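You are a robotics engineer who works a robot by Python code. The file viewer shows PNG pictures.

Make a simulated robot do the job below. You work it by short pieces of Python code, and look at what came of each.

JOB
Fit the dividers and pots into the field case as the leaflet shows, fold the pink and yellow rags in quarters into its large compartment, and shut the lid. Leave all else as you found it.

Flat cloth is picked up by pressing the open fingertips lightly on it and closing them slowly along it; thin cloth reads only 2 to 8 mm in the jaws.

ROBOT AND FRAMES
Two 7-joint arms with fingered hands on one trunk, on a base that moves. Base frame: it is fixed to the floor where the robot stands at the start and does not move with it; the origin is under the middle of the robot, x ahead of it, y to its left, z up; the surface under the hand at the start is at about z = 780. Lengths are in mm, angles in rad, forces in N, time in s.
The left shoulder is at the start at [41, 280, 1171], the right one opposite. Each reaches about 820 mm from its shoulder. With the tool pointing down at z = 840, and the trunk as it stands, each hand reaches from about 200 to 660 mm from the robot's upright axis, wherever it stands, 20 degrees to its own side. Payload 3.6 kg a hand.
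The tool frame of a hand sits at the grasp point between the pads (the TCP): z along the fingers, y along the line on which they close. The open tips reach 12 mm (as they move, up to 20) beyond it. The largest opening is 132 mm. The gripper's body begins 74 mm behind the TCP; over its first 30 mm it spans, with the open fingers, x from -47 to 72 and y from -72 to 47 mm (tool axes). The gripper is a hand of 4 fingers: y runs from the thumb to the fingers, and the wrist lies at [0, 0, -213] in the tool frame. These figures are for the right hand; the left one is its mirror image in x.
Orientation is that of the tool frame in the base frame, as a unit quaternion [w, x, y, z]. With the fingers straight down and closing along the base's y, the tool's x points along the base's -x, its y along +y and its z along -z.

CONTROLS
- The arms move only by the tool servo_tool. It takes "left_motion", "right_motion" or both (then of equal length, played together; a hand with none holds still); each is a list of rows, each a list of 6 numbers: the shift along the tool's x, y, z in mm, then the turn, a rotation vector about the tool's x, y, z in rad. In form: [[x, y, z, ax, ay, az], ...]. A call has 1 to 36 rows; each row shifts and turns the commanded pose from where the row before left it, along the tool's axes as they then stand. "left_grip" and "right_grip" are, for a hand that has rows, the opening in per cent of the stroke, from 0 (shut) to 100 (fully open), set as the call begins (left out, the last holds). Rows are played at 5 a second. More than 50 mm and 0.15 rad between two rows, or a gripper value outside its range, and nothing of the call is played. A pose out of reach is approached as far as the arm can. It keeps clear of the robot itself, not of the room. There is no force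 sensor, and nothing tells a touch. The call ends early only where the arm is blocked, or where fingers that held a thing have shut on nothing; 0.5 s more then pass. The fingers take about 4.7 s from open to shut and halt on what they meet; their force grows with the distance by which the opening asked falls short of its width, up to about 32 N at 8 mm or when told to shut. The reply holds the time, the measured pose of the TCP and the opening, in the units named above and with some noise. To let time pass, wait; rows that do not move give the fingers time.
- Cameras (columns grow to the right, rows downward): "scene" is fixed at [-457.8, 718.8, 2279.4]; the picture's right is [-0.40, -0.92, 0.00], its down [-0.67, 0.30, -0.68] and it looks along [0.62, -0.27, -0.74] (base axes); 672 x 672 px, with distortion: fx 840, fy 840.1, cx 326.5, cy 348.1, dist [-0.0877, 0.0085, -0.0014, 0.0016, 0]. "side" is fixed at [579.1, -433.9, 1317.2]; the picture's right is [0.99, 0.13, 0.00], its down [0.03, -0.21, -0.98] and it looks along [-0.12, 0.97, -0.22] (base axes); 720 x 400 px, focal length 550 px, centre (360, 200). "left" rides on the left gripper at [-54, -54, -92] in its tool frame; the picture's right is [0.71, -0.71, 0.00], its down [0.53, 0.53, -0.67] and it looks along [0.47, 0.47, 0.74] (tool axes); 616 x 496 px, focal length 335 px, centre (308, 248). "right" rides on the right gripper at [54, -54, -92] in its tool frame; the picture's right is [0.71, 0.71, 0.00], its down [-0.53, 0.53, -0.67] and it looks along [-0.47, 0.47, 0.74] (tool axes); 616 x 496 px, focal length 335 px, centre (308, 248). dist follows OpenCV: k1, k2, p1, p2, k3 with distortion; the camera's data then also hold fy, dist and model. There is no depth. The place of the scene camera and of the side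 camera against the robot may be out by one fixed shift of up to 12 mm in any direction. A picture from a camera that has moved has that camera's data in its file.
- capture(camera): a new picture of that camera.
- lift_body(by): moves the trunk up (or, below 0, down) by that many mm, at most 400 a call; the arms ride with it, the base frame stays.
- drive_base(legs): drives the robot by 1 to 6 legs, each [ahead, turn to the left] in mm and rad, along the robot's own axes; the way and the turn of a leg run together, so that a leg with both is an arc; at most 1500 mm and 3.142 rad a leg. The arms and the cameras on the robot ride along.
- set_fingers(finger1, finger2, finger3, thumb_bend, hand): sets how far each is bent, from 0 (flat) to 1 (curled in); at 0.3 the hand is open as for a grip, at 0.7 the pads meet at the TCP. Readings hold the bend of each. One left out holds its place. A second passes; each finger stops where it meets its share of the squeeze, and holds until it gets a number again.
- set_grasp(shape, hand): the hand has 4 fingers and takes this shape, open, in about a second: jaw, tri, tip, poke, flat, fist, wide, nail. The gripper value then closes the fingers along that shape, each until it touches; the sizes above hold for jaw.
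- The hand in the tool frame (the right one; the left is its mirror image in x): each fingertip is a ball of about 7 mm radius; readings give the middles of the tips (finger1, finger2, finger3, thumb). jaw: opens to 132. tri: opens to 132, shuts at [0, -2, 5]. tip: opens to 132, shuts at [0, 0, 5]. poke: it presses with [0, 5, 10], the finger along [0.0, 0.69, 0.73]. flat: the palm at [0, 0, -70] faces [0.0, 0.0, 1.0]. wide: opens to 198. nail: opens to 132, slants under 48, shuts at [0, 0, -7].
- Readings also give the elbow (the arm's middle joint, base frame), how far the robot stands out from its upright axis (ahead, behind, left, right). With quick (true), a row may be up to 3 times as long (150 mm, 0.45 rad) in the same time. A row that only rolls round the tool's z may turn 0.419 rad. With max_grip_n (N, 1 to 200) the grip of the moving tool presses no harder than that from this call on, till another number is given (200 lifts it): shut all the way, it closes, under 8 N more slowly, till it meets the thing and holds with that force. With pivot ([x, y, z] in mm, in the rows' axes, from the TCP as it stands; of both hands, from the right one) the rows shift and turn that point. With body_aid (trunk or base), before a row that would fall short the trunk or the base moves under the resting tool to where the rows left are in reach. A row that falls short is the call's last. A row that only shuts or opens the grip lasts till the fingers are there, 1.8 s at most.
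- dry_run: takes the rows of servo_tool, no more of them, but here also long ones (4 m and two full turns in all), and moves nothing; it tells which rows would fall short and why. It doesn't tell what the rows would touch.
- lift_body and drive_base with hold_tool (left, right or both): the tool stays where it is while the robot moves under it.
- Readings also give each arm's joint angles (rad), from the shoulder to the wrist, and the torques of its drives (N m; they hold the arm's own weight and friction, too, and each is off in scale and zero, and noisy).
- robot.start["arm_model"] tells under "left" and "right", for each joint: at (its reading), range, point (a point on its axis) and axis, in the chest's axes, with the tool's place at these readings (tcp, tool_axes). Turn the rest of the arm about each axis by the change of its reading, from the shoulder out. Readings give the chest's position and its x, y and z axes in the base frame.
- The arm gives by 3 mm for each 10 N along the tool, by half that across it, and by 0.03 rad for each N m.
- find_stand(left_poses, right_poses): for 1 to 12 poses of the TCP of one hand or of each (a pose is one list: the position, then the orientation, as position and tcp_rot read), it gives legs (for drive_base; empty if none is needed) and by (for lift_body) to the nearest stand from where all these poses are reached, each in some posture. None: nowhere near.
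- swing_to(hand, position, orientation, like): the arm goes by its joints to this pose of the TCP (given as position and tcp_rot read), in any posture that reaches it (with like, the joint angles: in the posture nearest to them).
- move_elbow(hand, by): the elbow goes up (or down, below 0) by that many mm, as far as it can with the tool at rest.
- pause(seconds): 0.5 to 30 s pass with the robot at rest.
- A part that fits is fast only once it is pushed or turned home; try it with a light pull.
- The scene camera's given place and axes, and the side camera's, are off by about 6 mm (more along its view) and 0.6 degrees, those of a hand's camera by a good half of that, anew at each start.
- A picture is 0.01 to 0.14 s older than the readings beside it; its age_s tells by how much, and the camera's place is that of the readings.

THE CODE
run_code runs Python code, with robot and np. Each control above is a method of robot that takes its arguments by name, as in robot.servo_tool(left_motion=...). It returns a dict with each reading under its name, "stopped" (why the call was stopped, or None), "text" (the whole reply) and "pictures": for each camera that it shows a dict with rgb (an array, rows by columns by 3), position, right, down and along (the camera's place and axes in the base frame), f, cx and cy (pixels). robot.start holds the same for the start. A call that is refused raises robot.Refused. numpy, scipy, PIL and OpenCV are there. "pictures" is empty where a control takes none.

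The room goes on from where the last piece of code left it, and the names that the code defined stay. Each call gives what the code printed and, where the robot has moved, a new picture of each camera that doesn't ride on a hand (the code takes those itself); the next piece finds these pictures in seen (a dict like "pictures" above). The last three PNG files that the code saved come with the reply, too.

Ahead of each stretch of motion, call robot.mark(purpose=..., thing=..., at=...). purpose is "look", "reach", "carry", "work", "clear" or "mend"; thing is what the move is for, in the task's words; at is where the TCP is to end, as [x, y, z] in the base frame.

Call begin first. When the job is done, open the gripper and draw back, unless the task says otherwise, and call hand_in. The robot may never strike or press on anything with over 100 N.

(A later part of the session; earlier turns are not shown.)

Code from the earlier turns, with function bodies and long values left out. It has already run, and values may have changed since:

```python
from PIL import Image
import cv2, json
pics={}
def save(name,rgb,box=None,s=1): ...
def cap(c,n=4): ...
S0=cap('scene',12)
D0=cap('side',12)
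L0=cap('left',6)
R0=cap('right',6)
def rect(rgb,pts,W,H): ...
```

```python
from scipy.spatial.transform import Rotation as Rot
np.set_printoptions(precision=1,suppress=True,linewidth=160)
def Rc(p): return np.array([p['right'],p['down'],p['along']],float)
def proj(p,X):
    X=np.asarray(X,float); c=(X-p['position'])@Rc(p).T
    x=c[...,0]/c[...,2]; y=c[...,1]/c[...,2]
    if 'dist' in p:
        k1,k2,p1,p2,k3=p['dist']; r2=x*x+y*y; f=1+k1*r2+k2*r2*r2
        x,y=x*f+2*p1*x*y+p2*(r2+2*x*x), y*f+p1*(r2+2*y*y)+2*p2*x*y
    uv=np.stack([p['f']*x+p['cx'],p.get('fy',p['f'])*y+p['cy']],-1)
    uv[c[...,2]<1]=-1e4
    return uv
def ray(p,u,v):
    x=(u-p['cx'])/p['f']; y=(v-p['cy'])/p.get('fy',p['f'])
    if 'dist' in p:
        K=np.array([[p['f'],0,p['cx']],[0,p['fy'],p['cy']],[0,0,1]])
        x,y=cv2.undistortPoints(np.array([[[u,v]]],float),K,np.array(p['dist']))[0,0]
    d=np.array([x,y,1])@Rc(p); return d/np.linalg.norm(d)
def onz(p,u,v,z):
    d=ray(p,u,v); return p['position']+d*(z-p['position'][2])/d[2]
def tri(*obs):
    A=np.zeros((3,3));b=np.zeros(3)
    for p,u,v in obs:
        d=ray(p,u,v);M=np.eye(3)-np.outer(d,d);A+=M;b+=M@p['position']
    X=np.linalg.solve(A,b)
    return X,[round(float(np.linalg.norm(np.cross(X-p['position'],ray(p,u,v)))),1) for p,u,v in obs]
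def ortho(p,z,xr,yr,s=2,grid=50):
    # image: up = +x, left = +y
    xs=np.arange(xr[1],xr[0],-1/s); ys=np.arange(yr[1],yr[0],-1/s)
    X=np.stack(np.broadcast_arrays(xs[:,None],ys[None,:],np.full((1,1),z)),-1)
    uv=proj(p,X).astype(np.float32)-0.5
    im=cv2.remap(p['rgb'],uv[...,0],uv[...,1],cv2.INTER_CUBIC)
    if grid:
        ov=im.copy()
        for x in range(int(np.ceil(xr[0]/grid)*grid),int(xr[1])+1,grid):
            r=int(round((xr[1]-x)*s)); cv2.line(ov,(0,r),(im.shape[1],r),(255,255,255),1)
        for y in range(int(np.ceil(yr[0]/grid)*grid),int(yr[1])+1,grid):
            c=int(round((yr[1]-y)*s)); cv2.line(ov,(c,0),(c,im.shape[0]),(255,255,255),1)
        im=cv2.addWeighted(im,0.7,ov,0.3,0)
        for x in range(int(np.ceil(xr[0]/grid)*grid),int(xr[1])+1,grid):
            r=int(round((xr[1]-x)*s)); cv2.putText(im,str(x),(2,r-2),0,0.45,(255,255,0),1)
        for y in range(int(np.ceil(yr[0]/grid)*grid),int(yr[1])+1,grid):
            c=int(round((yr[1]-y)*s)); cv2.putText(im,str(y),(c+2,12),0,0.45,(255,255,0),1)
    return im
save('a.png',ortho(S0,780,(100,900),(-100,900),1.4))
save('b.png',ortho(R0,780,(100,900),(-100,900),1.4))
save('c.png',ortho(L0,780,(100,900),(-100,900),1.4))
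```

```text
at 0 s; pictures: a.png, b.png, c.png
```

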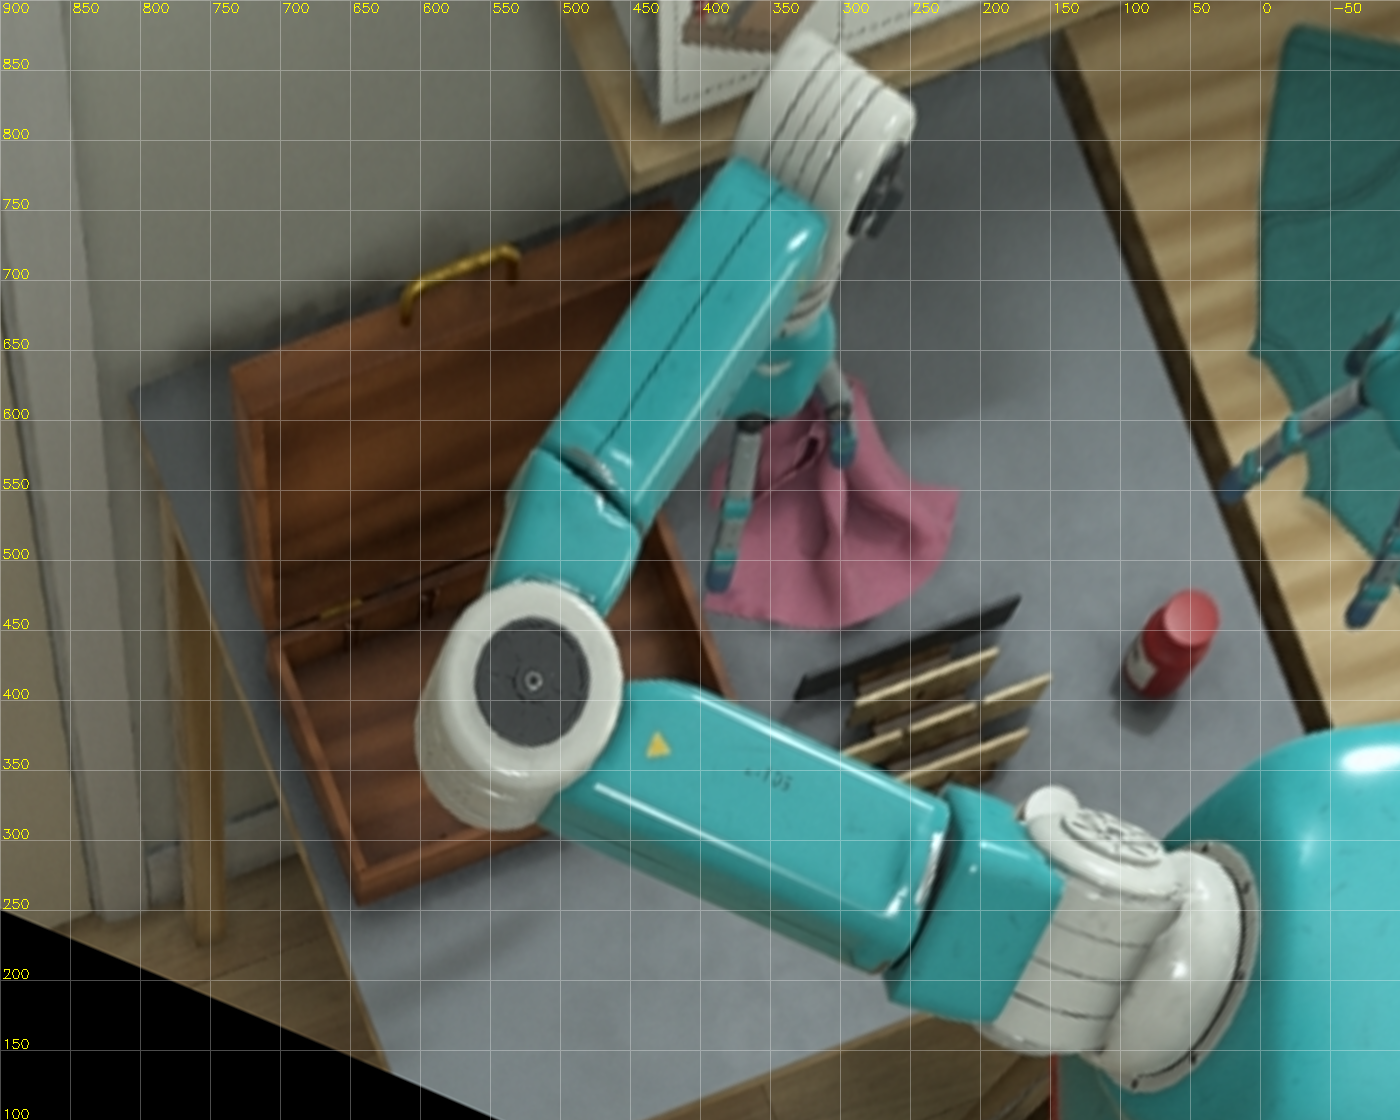

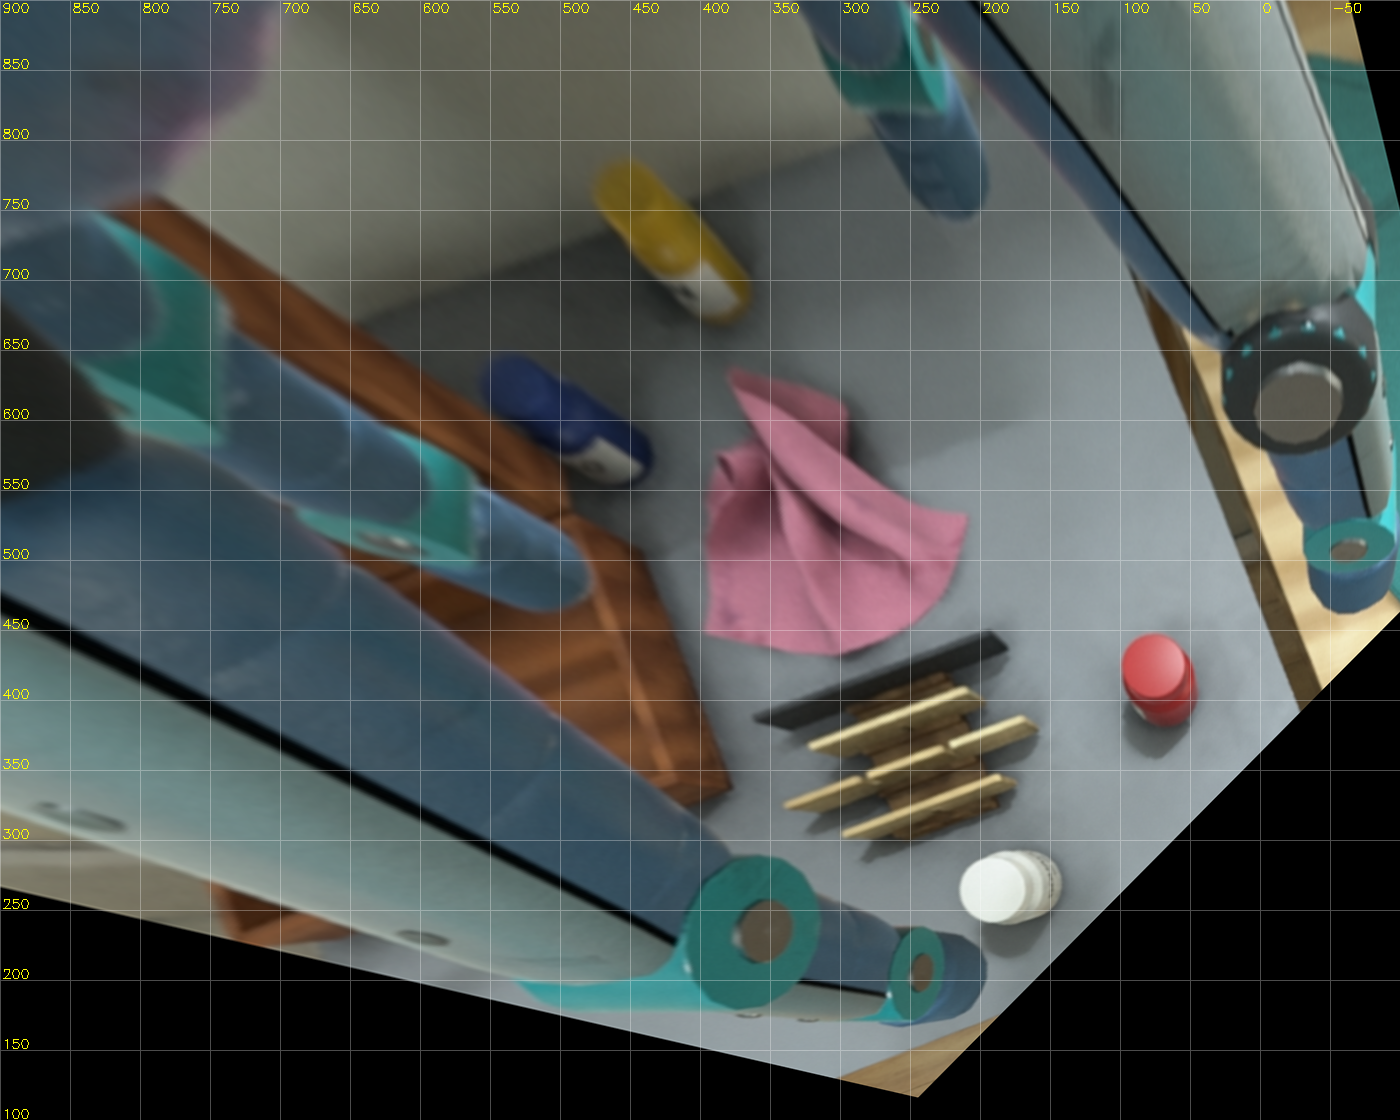

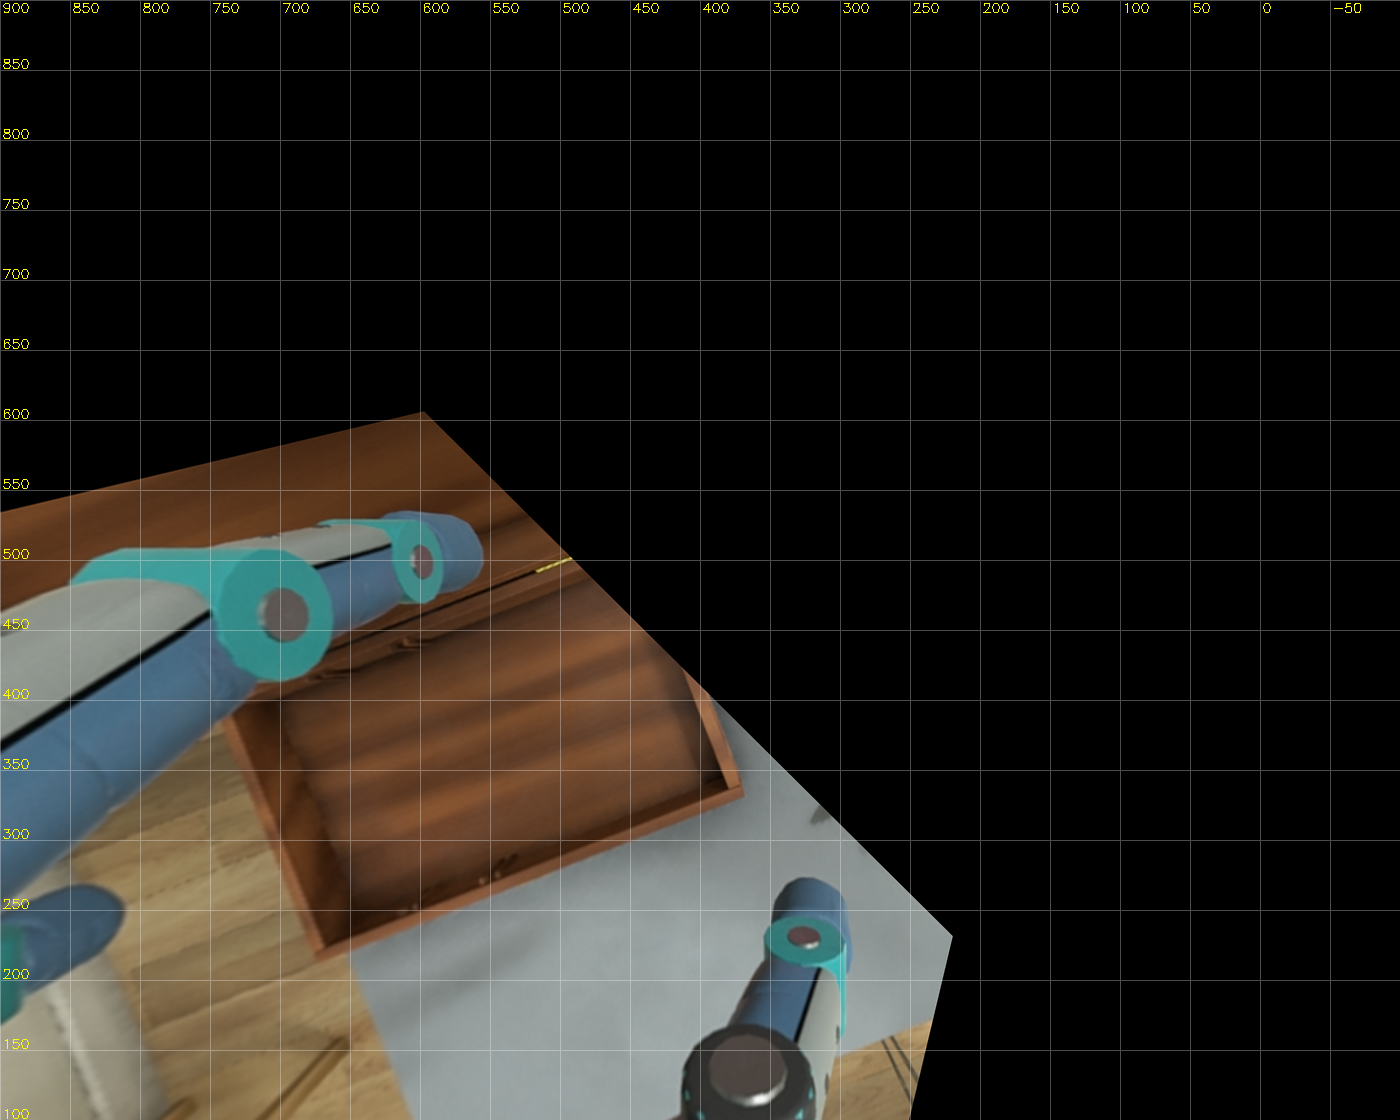

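```python
def gam(rgb,g=0.7): return (255*(rgb/255.)**g).astype(np.uint8)
save('a.png',gam(L0['rgb']),None,2.4)
save('b.png',gam(S0['rgb']),(300,450,672,672),4)
save('c.png',gam(D0['rgb']),(0,50,240,400),4)
```

```text
at 0 s; pictures: a.png, b.png, c.png
```

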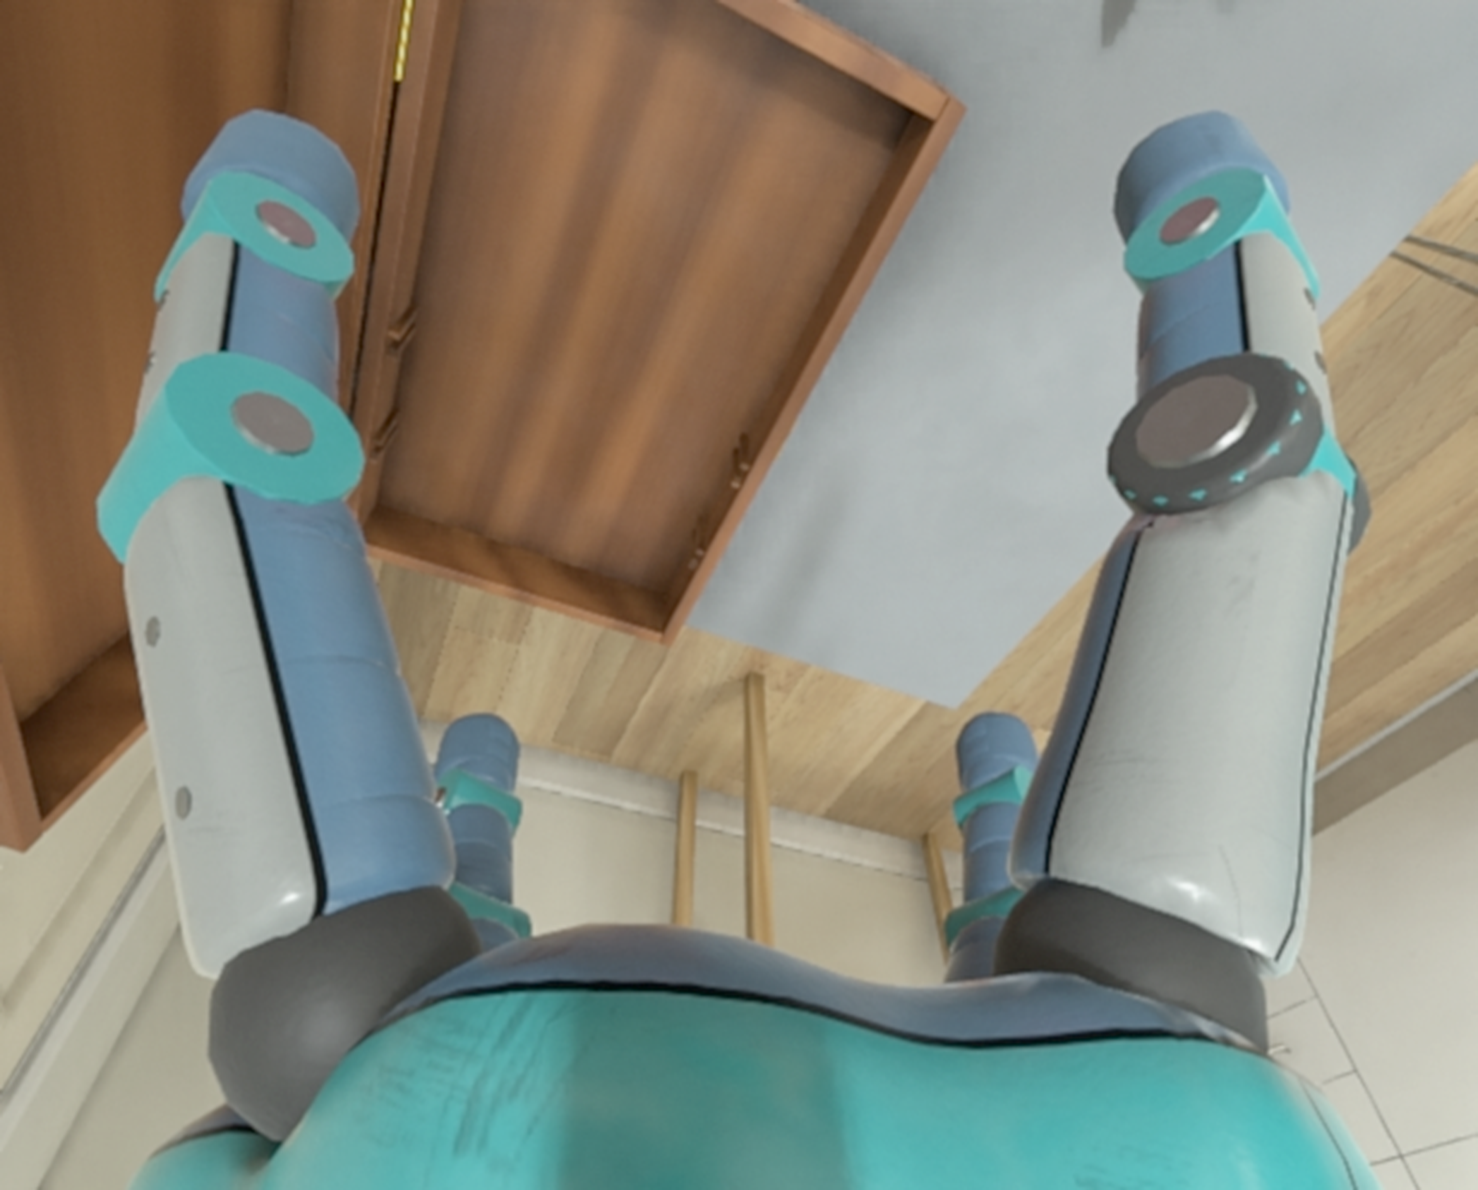

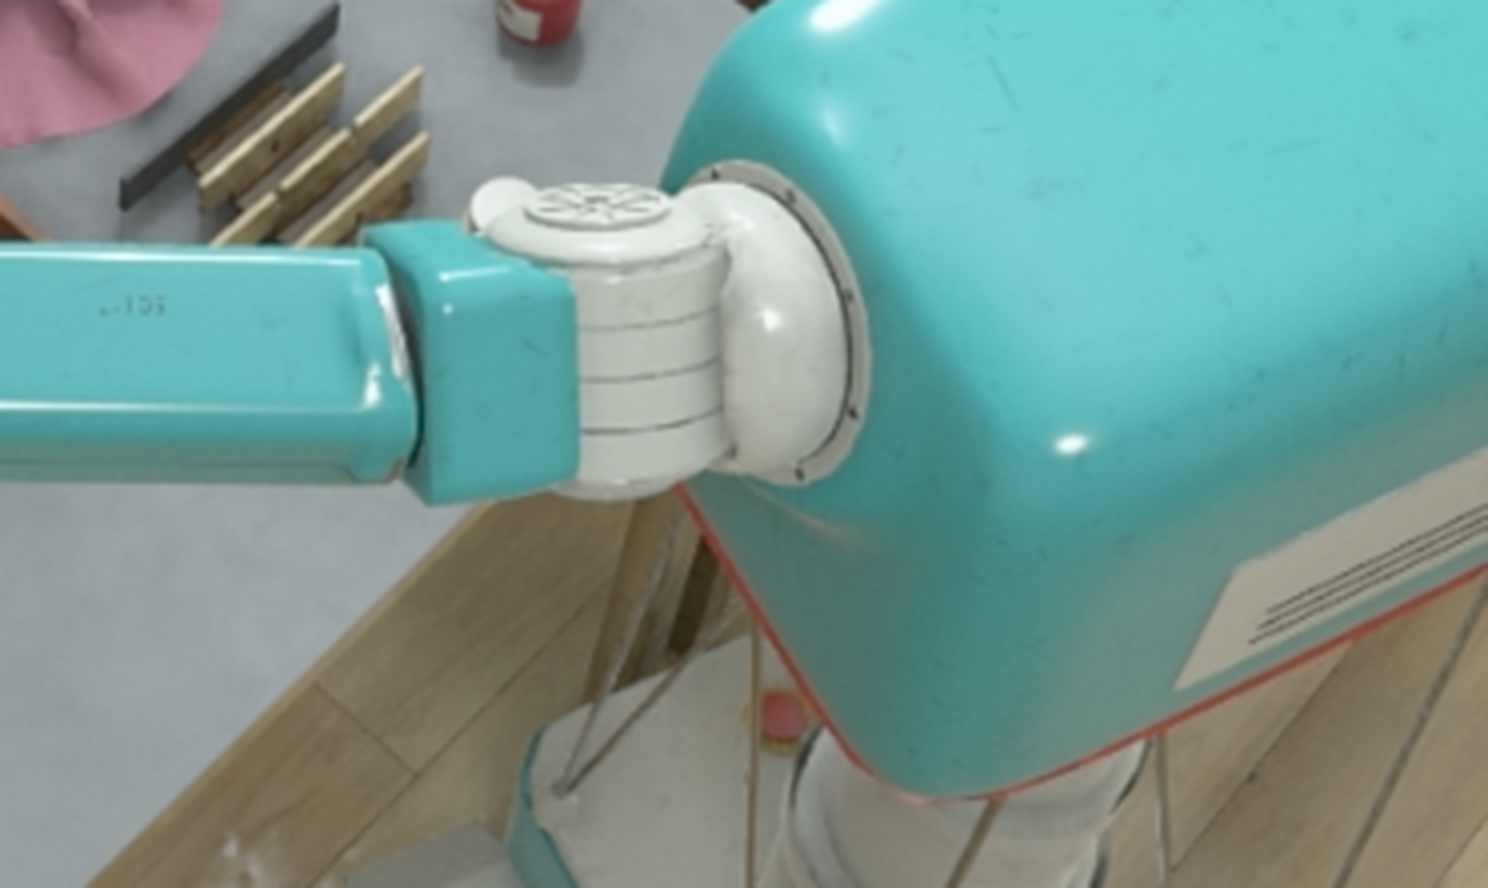

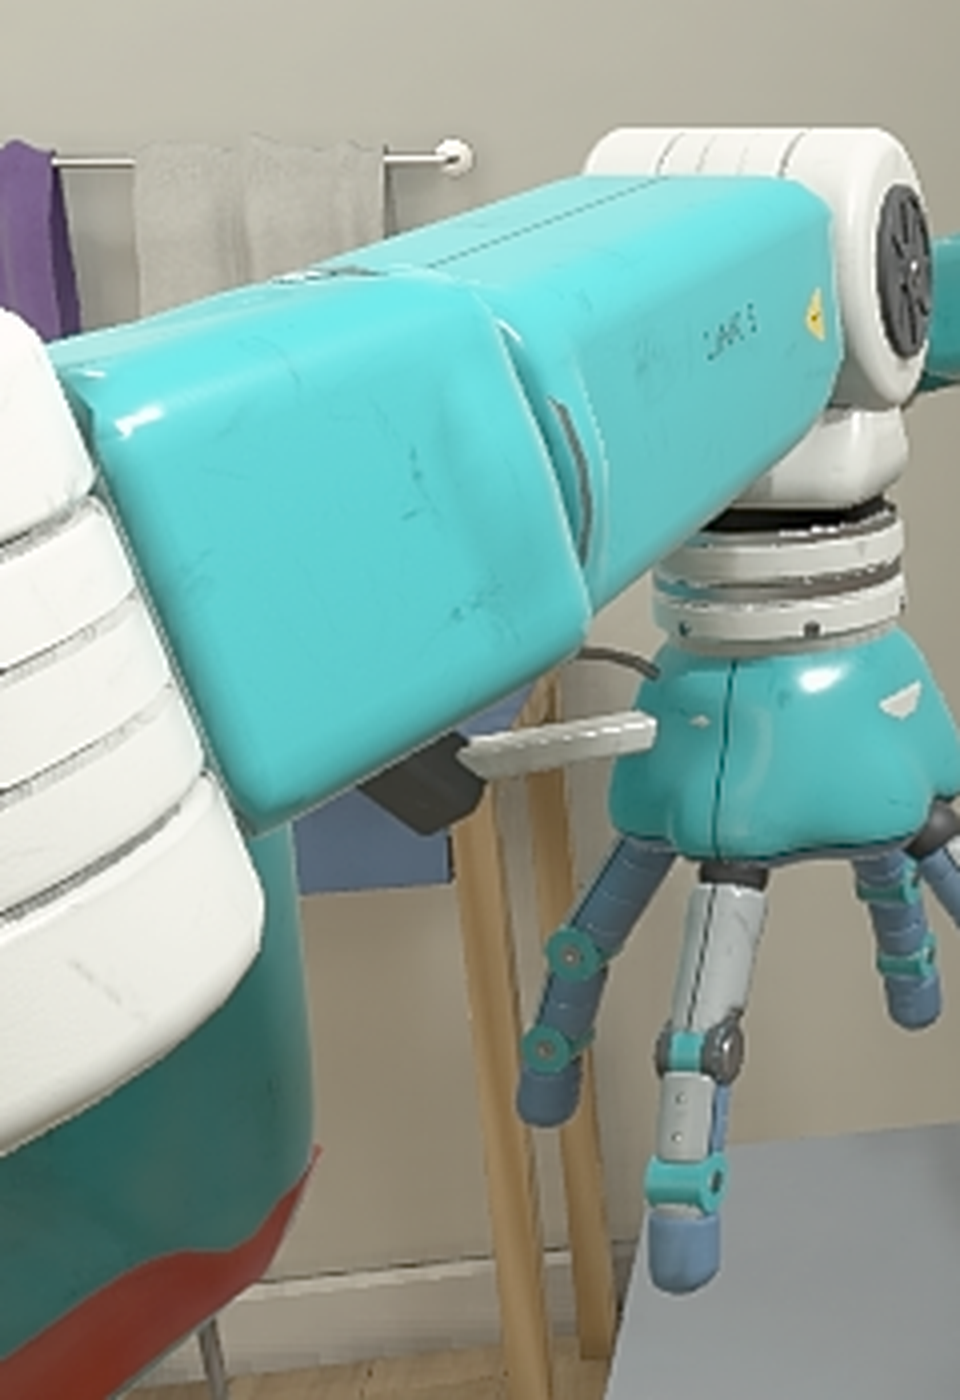

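```python
def sd(u,v): return (D0,240+u/5,200+v/5)
def sc(u,v): return (S0,u/2,v/2)
def rr(u,v): return (R0,u/2,v/2)
def ll(u,v): return (L0,u/2,v/2)
th=np.radians(20)
def uv_(X): 
    X=np.asarray(X,float); return np.array([X[0]*np.cos(th)+X[1]*np.sin(th),-X[0]*np.sin(th)+X[1]*np.cos(th),X[2]])
def show(n,r): print(n,r[0],uv_(r[0]),r[1])
show('shelf FL',tri(sd(775,97),sc(440,780)))
show('shelf FR',tri(sd(1435,647),sc(760,560)))
show('lid top L front',tri(sd(617,140),sc(248,975),ll(20,708)))
show('lid top L back',tri(sd(690,147),sc(229,958)))
show('case FL top',tri(sc(424,1222),ll(555,535)))
show('case FR top',tri(sd(205,925),ll(805,88)))
show('case BR top',tri(sd(722,850),rr(783,590)))
show('case BL top',tri(sd(540,530),sc(303,1100)))
show('blue top',tri(sd(912,800),rr(738,672)))
show('yellow top',tri(sd(1278,927),rr(590,694)))
show('red top',tri(sc(873,876),rr(524,212)))
show('white top',tri(sc(853,1003),rr(885,152)))
show('handle top',tri(sd(765,180),sc(355,862)))
for z in (855,860,865,870): print('green',z,onz(*sd(975,622),z),uv_(onz(*sd(975,622),z)))
for n,o in [('wall base',rr(430,650)),('wall base2',rr(768,735)),('tab R',rr(392,0)),('tab R2',rr(305,500)),('tab F',rr(1055,0)),('tab F',rr(1232,118)),('tab FL',ll(797,590)),('tab L',ll(572,523)),('tab F',ll(1232,138))]:
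    X=onz(*o,780);print(n,X,uv_(X))
for n,o in [('leg1',ll(628,563)),('leg2',ll(573,645)),('leg3',ll(775,697)),('wall',ll(440,622)),('wall',ll(795,700)),('back',ll(1232,560)),('back',ll(1098,648))]:
    X=onz(*o,0);print(n,X,uv_(X))
```

```text
shelf FL [ 525.7  499.  1080. ] [ 664.6  289.1 1080. ] [6.2, 6.2]
shelf FR [ 682.9   93.1 1074.4] [ 673.6 -146.1 1074.4] [4.0, 4.0]
lid top L front [ 441.2  717.6 1001.3] [ 660.   523.5 1001.3] [4.4, 8.1, 4.0]
lid top L back [473.5 729.6 995.7] [694.5 523.7 995.7] [5.2, 5.2]
case FL top [246.2 638.  824.7] [449.6 515.3 824.7] [2.2, 2.2]
case FR top [343.6 369.7 818.3] [449.3 229.9 818.3] [0.7, 0.7]
case BR top [504.7 430.  810.8] [621.3 231.4 810.8] [12.7, 12.7]
case BL top [410.  705.4 822.1] [626.5 522.6 822.1] [5.5, 5.5]
blue top [574.8 453.2 833.5] [695.2 229.2 833.5] [1.3, 1.3]
yellow top [693.3 387.2 832.5] [783.9 126.7 832.5] [1.6, 1.6]
red top [415.4  71.5 831.6] [414.8 -74.8 831.6] [10.4, 10.4]
white top [278.1 167.6 844.3] [318.6  62.4 844.3] [11.6, 11.6]
handle top [ 514.7  593.7 1020.7] [ 686.7  381.9 1020.7] [4.1, 4.1]
green 855 [597.  557.1 855. ] [751.5 319.3 855. ]
green 860 [596.8 546.4 860. ] [747.7 309.3 860. ]
green 865 [596.6 535.7 865. ] [743.8 299.3 865. ]
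green 870 [596.4 525.  870. ] [740.  289.3 870. ]
wall base [806.6 278.7 780. ] [853.3 -14.  780. ]
wall base2 [673.7 648.4 780. ] [854.9 378.9 780. ]
tab R [392.4 -29.2 780. ] [ 358.8 -161.7  780. ]
tab R2 [709.4  96.  780. ] [ 699.4 -152.5  780. ]
tab F [174.8 186.6 780. ] [228.1 115.5 780. ]
tab F [129.2 300.7 780. ] [224.2 238.4 780. ]
tab FL [ 35.6 577.9 780. ] [231.1 530.9 780. ]
tab L [217.1 653.5 780. ] [427.5 539.9 780. ]
tab F [170.4 234.4 780. ] [240.3 162.  780. ]
leg1 [-462.7 1249.8    0. ] [  -7.3 1332.7    0. ]
leg2 [-602.1 1604.5    0. ] [ -17.  1713.6    0. ]
leg3 [-1227.6  1352.7     0. ] [-691. 1691.    0.]
wall [-273.1 1789.7    0. ] [ 355.5 1775.2    0. ]
wall [-1285.4  1318.      0. ] [-757.1 1678.1    0. ]
back [-1498.2   173.      0. ] [-1348.7   674.9     0. ]
back [-1653.3   542.2     0. ] [-1368.2  1075.      0. ]
at 0 s; pictures: none, as the robot has not moved
```

```python
def crop(name,p,box,s=6,g=0.8,grid=10,pts=None):
    x0,y0,x1,y1=box
    im=cv2.resize(gam(p['rgb'],g)[y0:y1,x0:x1],None,fx=s,fy=s,interpolation=cv2.INTER_CUBIC)
    if grid:
        for x in range(int(np.ceil(x0/grid)*grid),x1,grid):
            c=int((x-x0)*s); cv2.line(im,(c,0),(c,8),(255,255,0),1)
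            if x%(2*grid)==0: cv2.putText(im,str(x),(c-12,22),0,0.45,(255,255,0),1)
        for y in range(int(np.ceil(y0/grid)*grid),y1,grid):
            c=int((y-y0)*s); cv2.line(im,(0,c),(8,c),(255,255,0),1)
            if y%(2*grid)==0: cv2.putText(im,str(y),(10,c+5),0,0.45,(255,255,0),1)
    if pts is not None:
        for u,v in pts: cv2.circle(im,(int((u-x0)*s),int((v-y0)*s)),3,(255,0,255),1)
    if name: Image.fromarray(im).save(name)
    return im
crop('a.png',L0,(130,110,350,280),7,0.6)
crop('b.png',R0,(300,100,480,240),8,0.8)
crop('c.png',S0,(320,440,430,520),12,0.8)
```

```text
at 0 s; pictures: a.png, b.png, c.png
```

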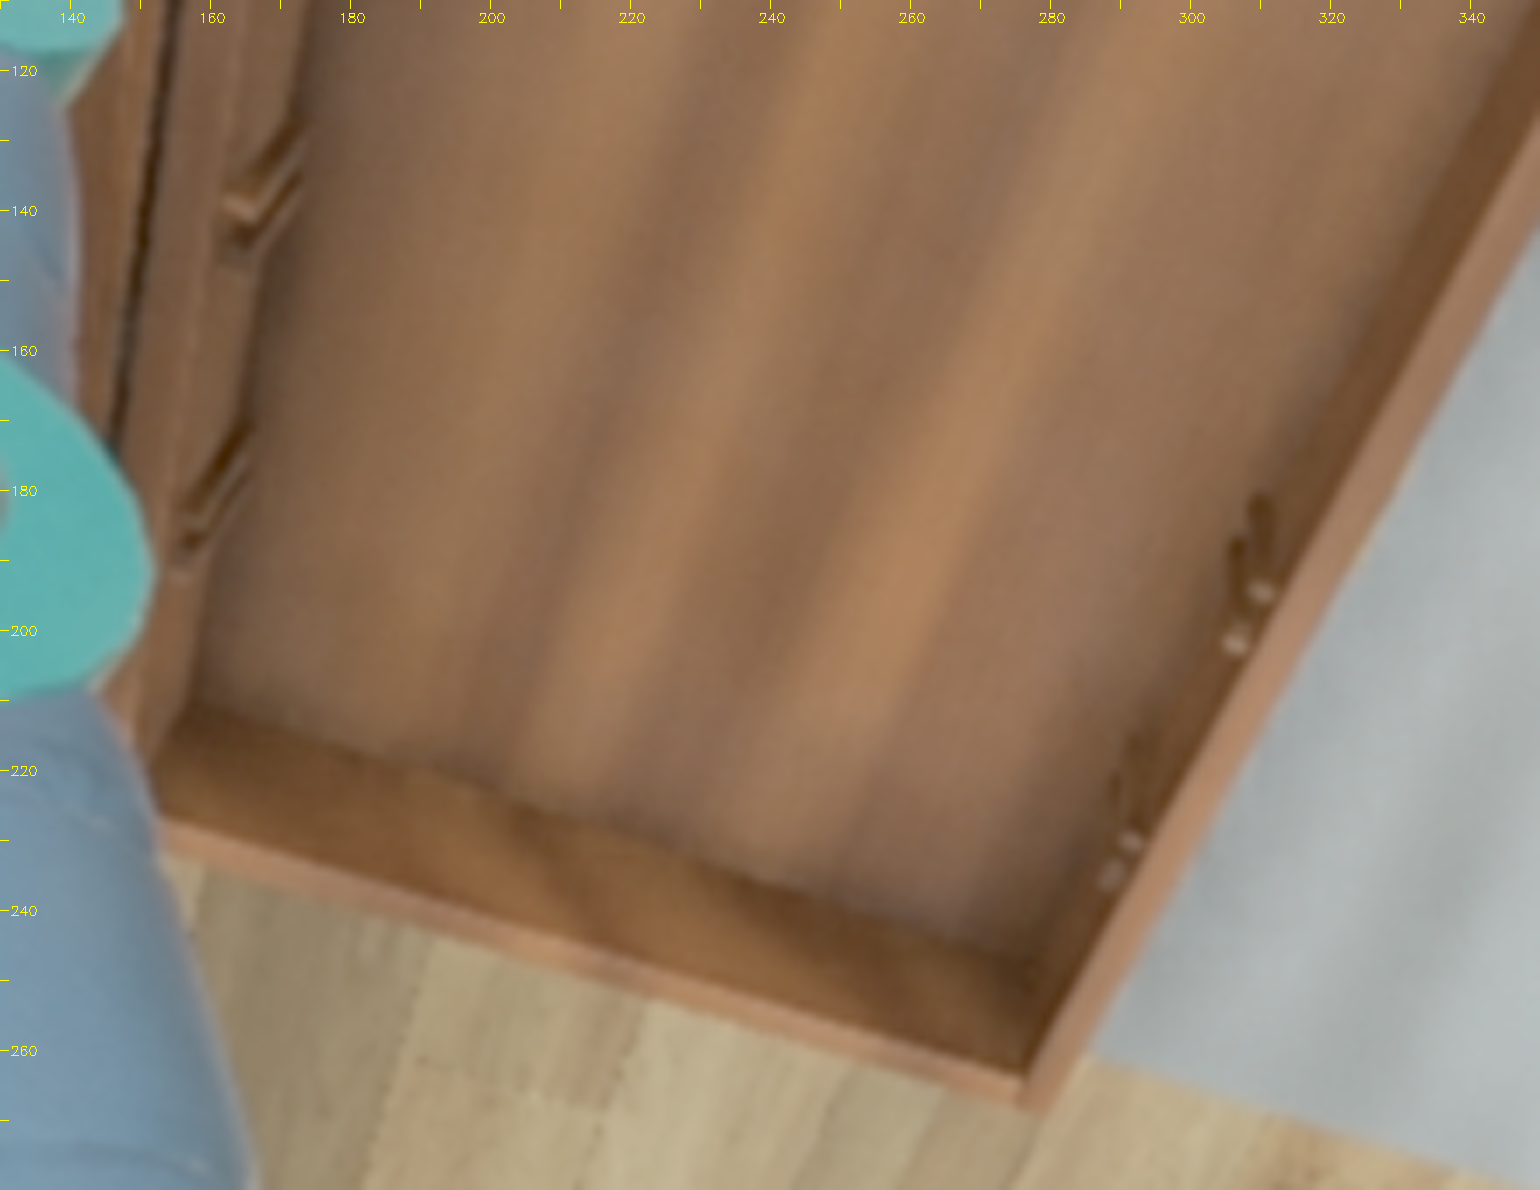

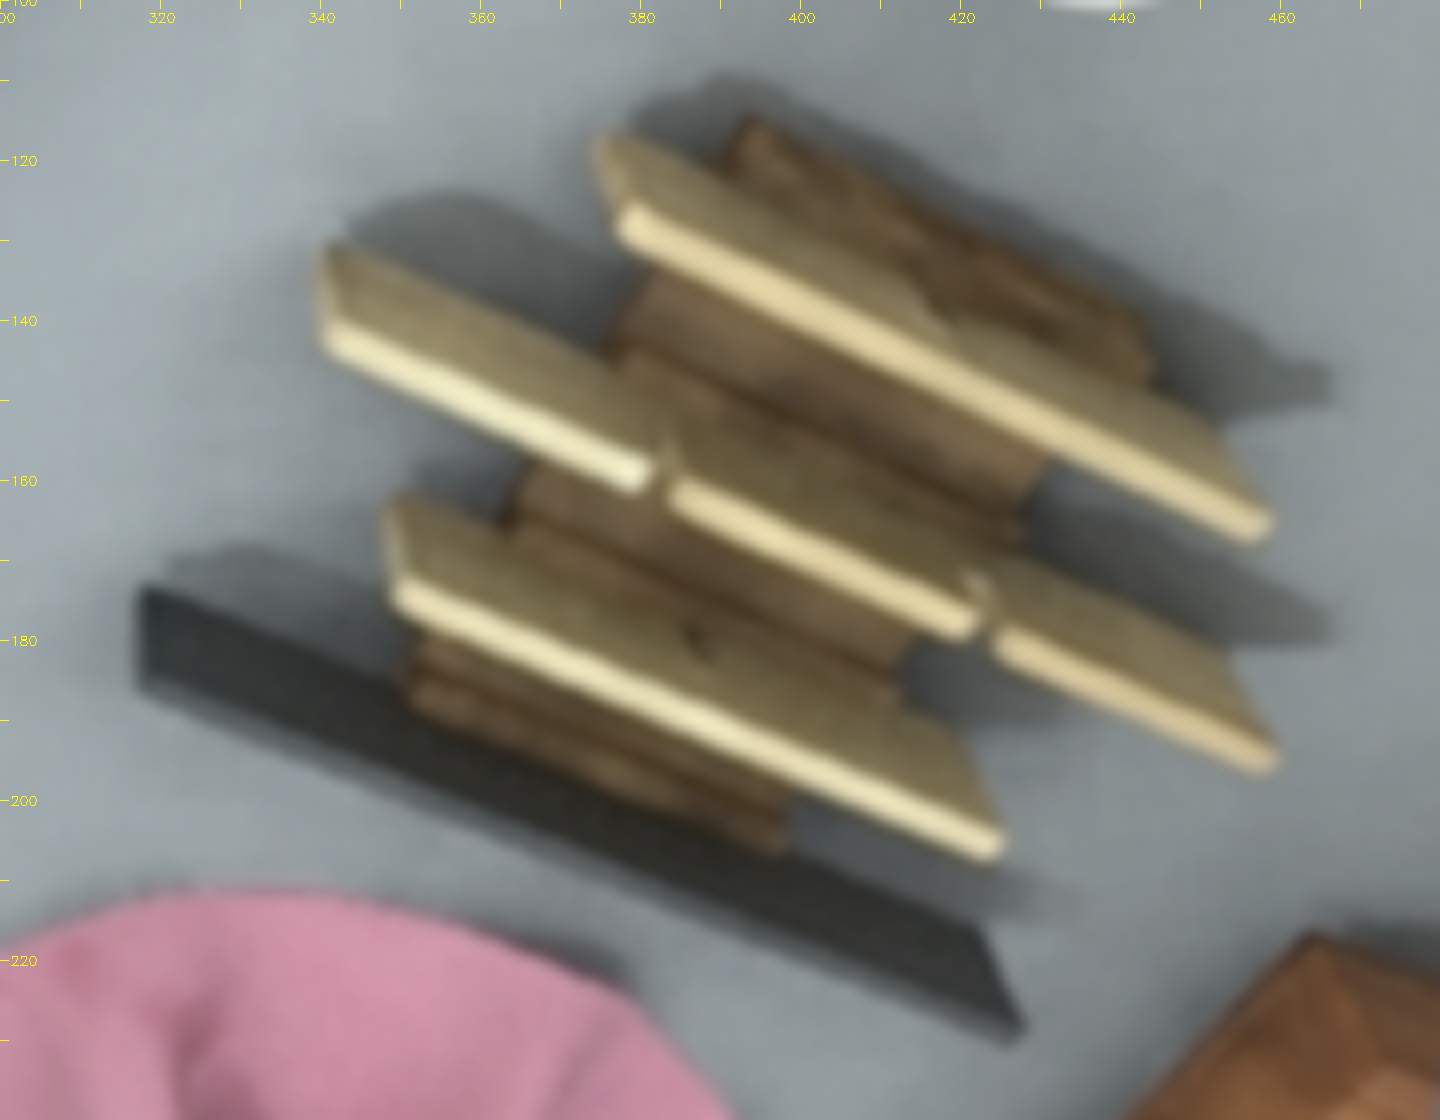

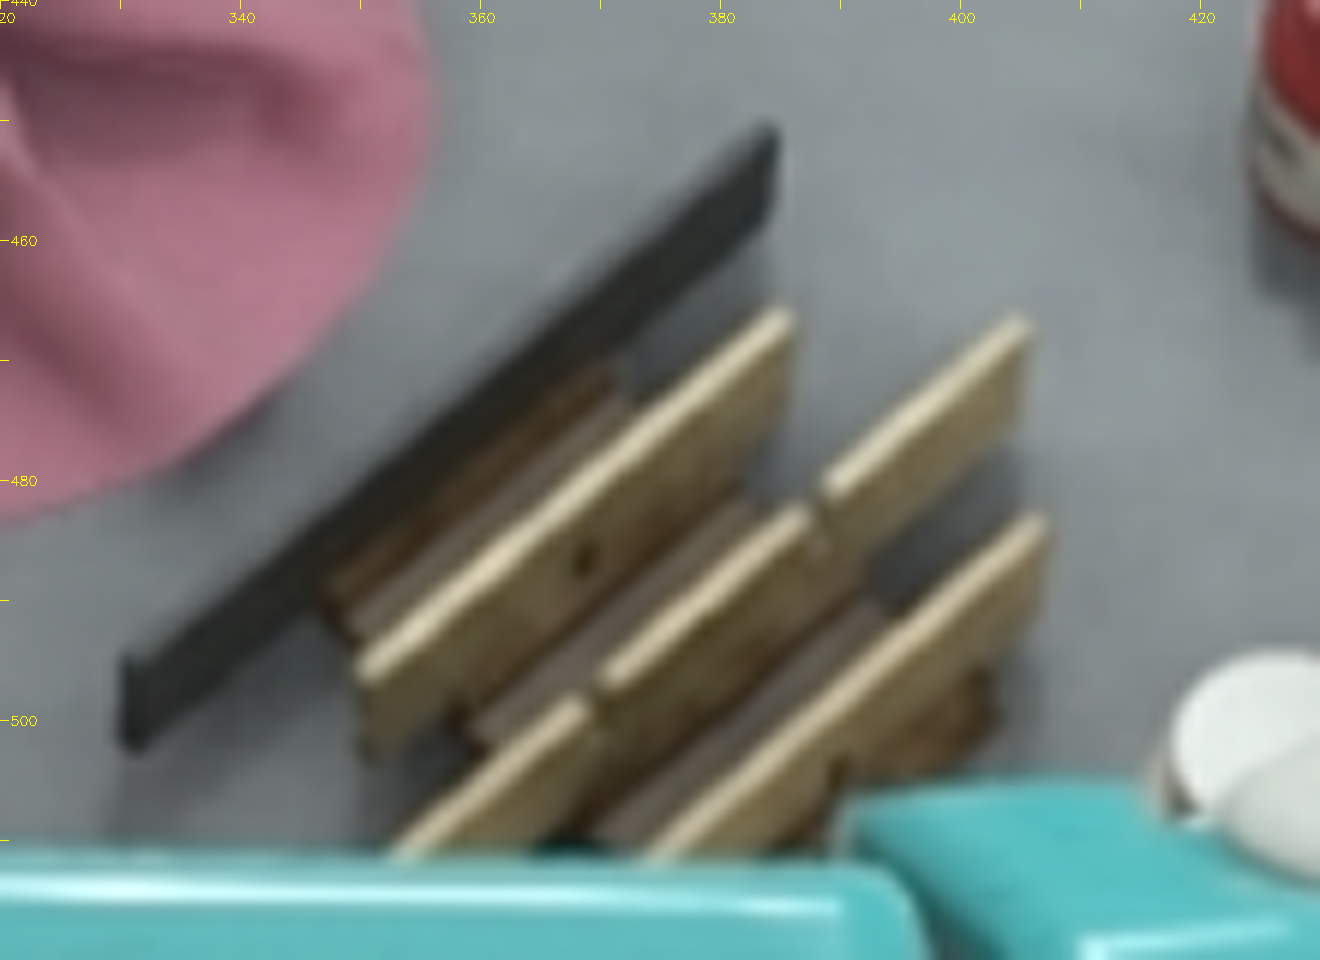

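```python
from scipy.spatial.transform import Slerp
RT=Rot.from_euler('z',th).as_matrix()   # table -> base
def B(p): return RT@np.asarray(p,float)
def T(p): return RT.T@np.asarray(p,float)
def q2R(q): return Rot.from_quat([q[1],q[2],q[3],q[0]]).as_matrix()
def R2q(R):
    q=Rot.from_matrix(R).as_quat(); return [float(q[3]),float(q[0]),float(q[1]),float(q[2])]
def Rz(d): return Rot.from_euler('z',d,degrees=True).as_matrix()
def Rax(a,d): a=np.asarray(a,float); return Rot.from_rotvec(a/np.linalg.norm(a)*np.radians(d)).as_matrix()
DN=np.diag([-1.,1,-1])
def ori(h,camaz,tilt=0,tiltaz=0):
    # table frame. camaz: where the camera stands seen from the TCP; fingers lean by tilt toward azimuth tiltaz
    R=Rz(camaz+(45 if h=='left' else 135))@DN
    if tilt:
        a=np.radians(tiltaz); R=Rax([np.sin(a),-np.cos(a),0],tilt)@R
    return R
st=dict(robot.start)
def upd(r):
    for k,v in r.items():
        if k not in('pictures',): st[k]=v
    return r
def pose(h): return T(st[h+'_position']),RT.T@q2R(st[h+'_tcp_rot'])
cmd={h:pose(h) for h in('left','right')}
def camaz(h,R):
    c=R@np.array([-1 if h=='left' else 1,-1,0.]); return np.degrees(np.arctan2(c[1],c[0]))
def rep(hs=('left',)):
    for h in hs:
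        p,R=pose(h)
        print(h,'T',p,'az %.1f'%camaz(h,R),'z',np.round(R[:,2],3).tolist(),'w',st[h+'_gripper_width'],'err',p-cmd[h][0],'%.3f'%Rot.from_matrix(R@cmd[h][1].T).magnitude(),'j',np.round(st[h+'_joint angles'],2).tolist(),'elb',T(st[h+'_elbow']))
    print('t',st['time_s'],'stopped',st['stopped'])
def path(start,wps,v=36,w=0.13,n=None,blend=25,ease=True):
    # wps: list of (p,R); returns poses, rounded corners, eased at both ends
    P=[start]+[(np.asarray(p,float),R) for p,R in wps]
    pts=[P[0][0]];rots=[P[0][1]]
    for (p0,R0_),(p1,R1) in zip(P[:-1],P[1:]):
        rv=Rot.from_matrix(R1@R0_.T).as_rotvec()
        L=max(np.linalg.norm(p1-p0)/v,np.linalg.norm(rv)/w,1e-6); m=max(1,int(np.ceil(L*20)))
        for i in range(1,m+1):
            pts.append(p0+(p1-p0)*i/m); rots.append(Rot.from_rotvec(rv*i/m).as_matrix()@R0_)
    pts=np.array(pts)
    if len(wps)>1 and blend>0:
        k=max(1,int(blend/v*20)); q=pts.copy()
        for i in range(len(pts)):
            kk=min(k,i,len(pts)-1-i); q[i]=pts[i-kk:i+kk+1].mean(0)
        pts=q
    N=len(pts)-1; L=N/20
    if n is None: n=max(1,int(np.ceil(L+(1.0 if (ease and L>1.0) else 0))))
    if ease and n>2:
        ww=np.ones(n); ww[0]=ww[-1]=0.5
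    else: ww=np.ones(n)
    s=np.cumsum(ww)/ww.sum()*N
    out=[]
    for x in s:
        i=min(int(np.floor(x)),N-1); f=x-i
        rv=Rot.from_matrix(rots[i+1]@rots[i].T).as_rotvec()
        out.append((pts[i]*(1-f)+pts[i+1]*f,Rot.from_rotvec(rv*f).as_matrix()@rots[i]))
    return out
def torows(start,poses):
    p0,R0_=start; rows=[]
    for p,R in poses:
        rows.append([float(x) for x in np.r_[R0_.T@(p-p0),Rot.from_matrix(R0_.T@R).as_rotvec()]]); p0,R0_=p,R
    return rows
def go(left=None,right=None,lg=None,rg=None,n=None,v=36,w=0.13,blend=25,force=None,dry=False,hold=0,quiet=False,ease=True,**kw):
    W={h:x for h,x in(('left',left),('right',right)) if x is not None}
    if n is None: n=max(len(path(cmd[h],x,v,w,None,blend,ease)) for h,x in W.items())
    PP={h:path(cmd[h],x,v,w,n,blend,ease) for h,x in W.items()}
    for h in PP: PP[h]+= [PP[h][-1]]*hold
    return play(PP,lg,rg,force,dry,quiet,**kw)
def play(PP,lg=None,rg=None,force=None,dry=False,quiet=False,**kw):
    a={h+'_motion':torows(cmd[h],PP[h]) for h in PP}
    if dry:
        r=robot.dry_run(**{k:x[:36] for k,x in a.items()}); print(r['text']); return r
    if lg is not None: a['left_grip']=float(lg)
    if rg is not None: a['right_grip']=float(rg)
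    if force is not None: a['max_grip_n']=force
    r=upd(robot.servo_tool(**a,**kw))
    for h in PP: cmd[h]=PP[h][-1]
    if not quiet or r['stopped']: rep(list(PP))
    if r['stopped']:
        print(r['text'])
        for h in PP: cmd[h]=pose(h)
    return r
def mark(purpose,thing,at): robot.mark(purpose=purpose,thing=thing,at=[float(x) for x in B(at)])
def dryw(h,wps):
    r=robot.dry_run(**{h+'_motion':torows(cmd[h],[(np.asarray(p,float),R) for p,R in wps])}); print(r['text']); return r
rep(('left','right'))
for z in (810,815):
    print(z,[T(onz(R0,300+a/8,100+b/8,z)) for a,b in[(137,685),(1018,1038),(325,343),(1272,762),(398,595),(1000,847),(622,222),(1268,528)]])
    print(z,[T(onz(L0,130+a/7,110+b/7,z)) for a,b in[(238,208),(236,250),(190,528),(178,572),(1261,592),(1236,643),(1131,842),(1110,878)]])
dryw('left',[((480,110,900),ori('left',0)),((480,110,808),ori('left',0)),((480,110,900),ori('left',0)),((538,410,900),ori('left',-90)),((538,410,810),ori('left',-90)),((538,465,810),ori('left',-90)),((592,490,830),ori('left',-90)),((592,490,830),ori('left',-180)),((400,110,900),ori('left',-180)),((415,-75,830),ori('left',-180)),((300,-60,830),ori('left',-180))])
```

```text
left T [ 511.5  277.3 1046.4] az -64.8 z [0.008, 0.005, -1.0] w 131.9 err [0. 0. 0.] 0.000 j [0.9, 1.59, -0.62, 1.95, -1.39, 1.72, -0.95] elb [ 324.6  494.8 1213. ]
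right T [ 350.   -53.9 1071.1] az -154.7 z [0.003, 0.008, -1.0] w 131.9 err [0. 0. 0.] 0.000 j [1.8, 0.28, -1.15, 1.57, 1.76, -1.67, 0.1] elb [ 250.8 -325.5 1249.1]
t 0.0 stopped None
810 [array([472.4,  18.1, 810. ]), array([471.1, 184.5, 810. ]), array([412.3,  17.5, 810. ]), array([409.8, 184.8, 810. ]), array([442.2,  46.4, 810. ]), array([440.8, 156.5, 810. ]), array([380.4,  45.3, 810. ]), array([378.8, 155.9, 810. ])]
810 [array([617.5, 404.9, 810. ]), array([616.7, 411.7, 810. ]), array([615.7, 463.9, 810. ]), array([616.2, 473.4, 810. ]), array([453.8, 400.2, 810. ]), array([453.2, 411.1, 810. ]), array([452.1, 458.2, 810. ]), array([452.3, 467.6, 810. ])]
815 [array([469.7,  16.6, 815. ]), array([468.4, 180.6, 815. ]), array([410.5,  16. , 815. ]), array([408. , 180.9, 815. ]), array([439.9,  44.5, 815. ]), array([438.5, 153.1, 815. ]), array([379. ,  43.4, 815. ]), array([377.4, 152.5, 815. ])]
815 [array([616.4, 401.9, 815. ]), array([615.6, 408.6, 815. ]), array([614.6, 460. , 815. ]), array([615.1, 469.3, 815. ]), array([455.1, 397.3, 815. ]), array([454.6, 408. , 815. ]), array([453.5, 454.3, 815. ]), array([453.7, 463.6, 815. ])]
left hand would fall short: row 8, 9, 10, 11 (row 8: joint 7 at its end (1 is at the shoulder); short by 1.0 mm and 0.768 rad; the last pose is in reach with the trunk moved by 50.0 mm; with body_aid the robot looks for a place from which the rows are in reach)
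left fingertips at the last pose, as now bent (base frame): [[270.0, -20.0, 827.0], [367.0, 15.0, 827.0], [332.0, 112.0, 827.0], [235.0, 77.0, 827.0]]
at 0 s; pictures: scene, side
```

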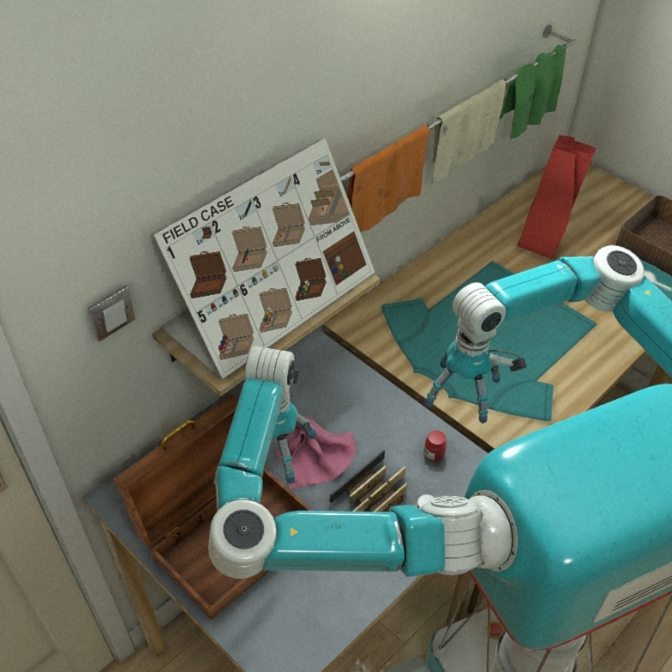

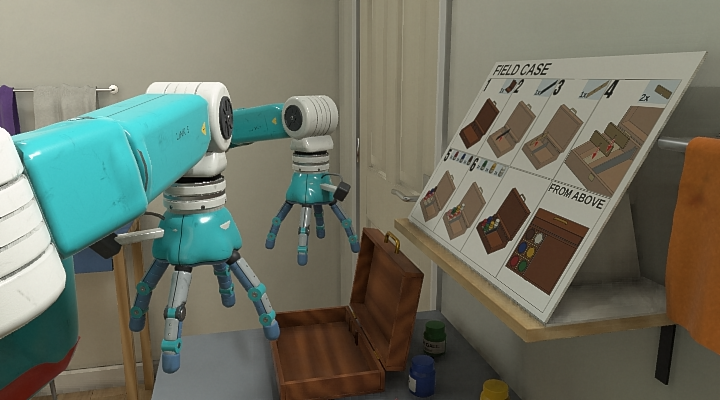

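```python
mark('reach','black divider',(471,101,808))
r=go(left=[((478,140,950),ori('left',-10))],right=[((340,-270,1071),ori('right',-150))],lg=35)
print(st['left_fingertips'],st['left_bend'])
L1=cap('left');R1=cap('right');D1=cap('side');S1=cap('scene')
save('a.png',gam(L1['rgb'],0.8),None,2);save('b.png',gam(R1['rgb'],0.8),None,2)
```

```text
left T [477.5 140.3 951.9] az -10.1 z [0.0, -0.002, -1.0] w 46.5 err [-0.5  0.3  1.9] 0.002 j [0.97, 1.18, -0.82, 2.07, -1.65, 1.7, 0.43] elb [ 396.7  417.6 1132.1]
right T [ 339.2 -269.6 1072.6] az -150.3 z [0.005, -0.004, -1.0] w 131.9 err [-0.8  0.4  1.6] 0.008 j [1.59, 0.86, -1.09, 1.87, 1.78, -1.74, -0.28] elb [ 165.4 -495.5 1233.8]
t 3.0 stopped None
[[-28.4, -0.2, 4.4], [0.0, 28.9, 5.0], [29.4, -0.2, 4.8], [0.0, -29.8, 4.9]] [0.56, 0.56, 0.56, 0.56]
at 3 s; pictures: scene, side, a.png, b.png
```

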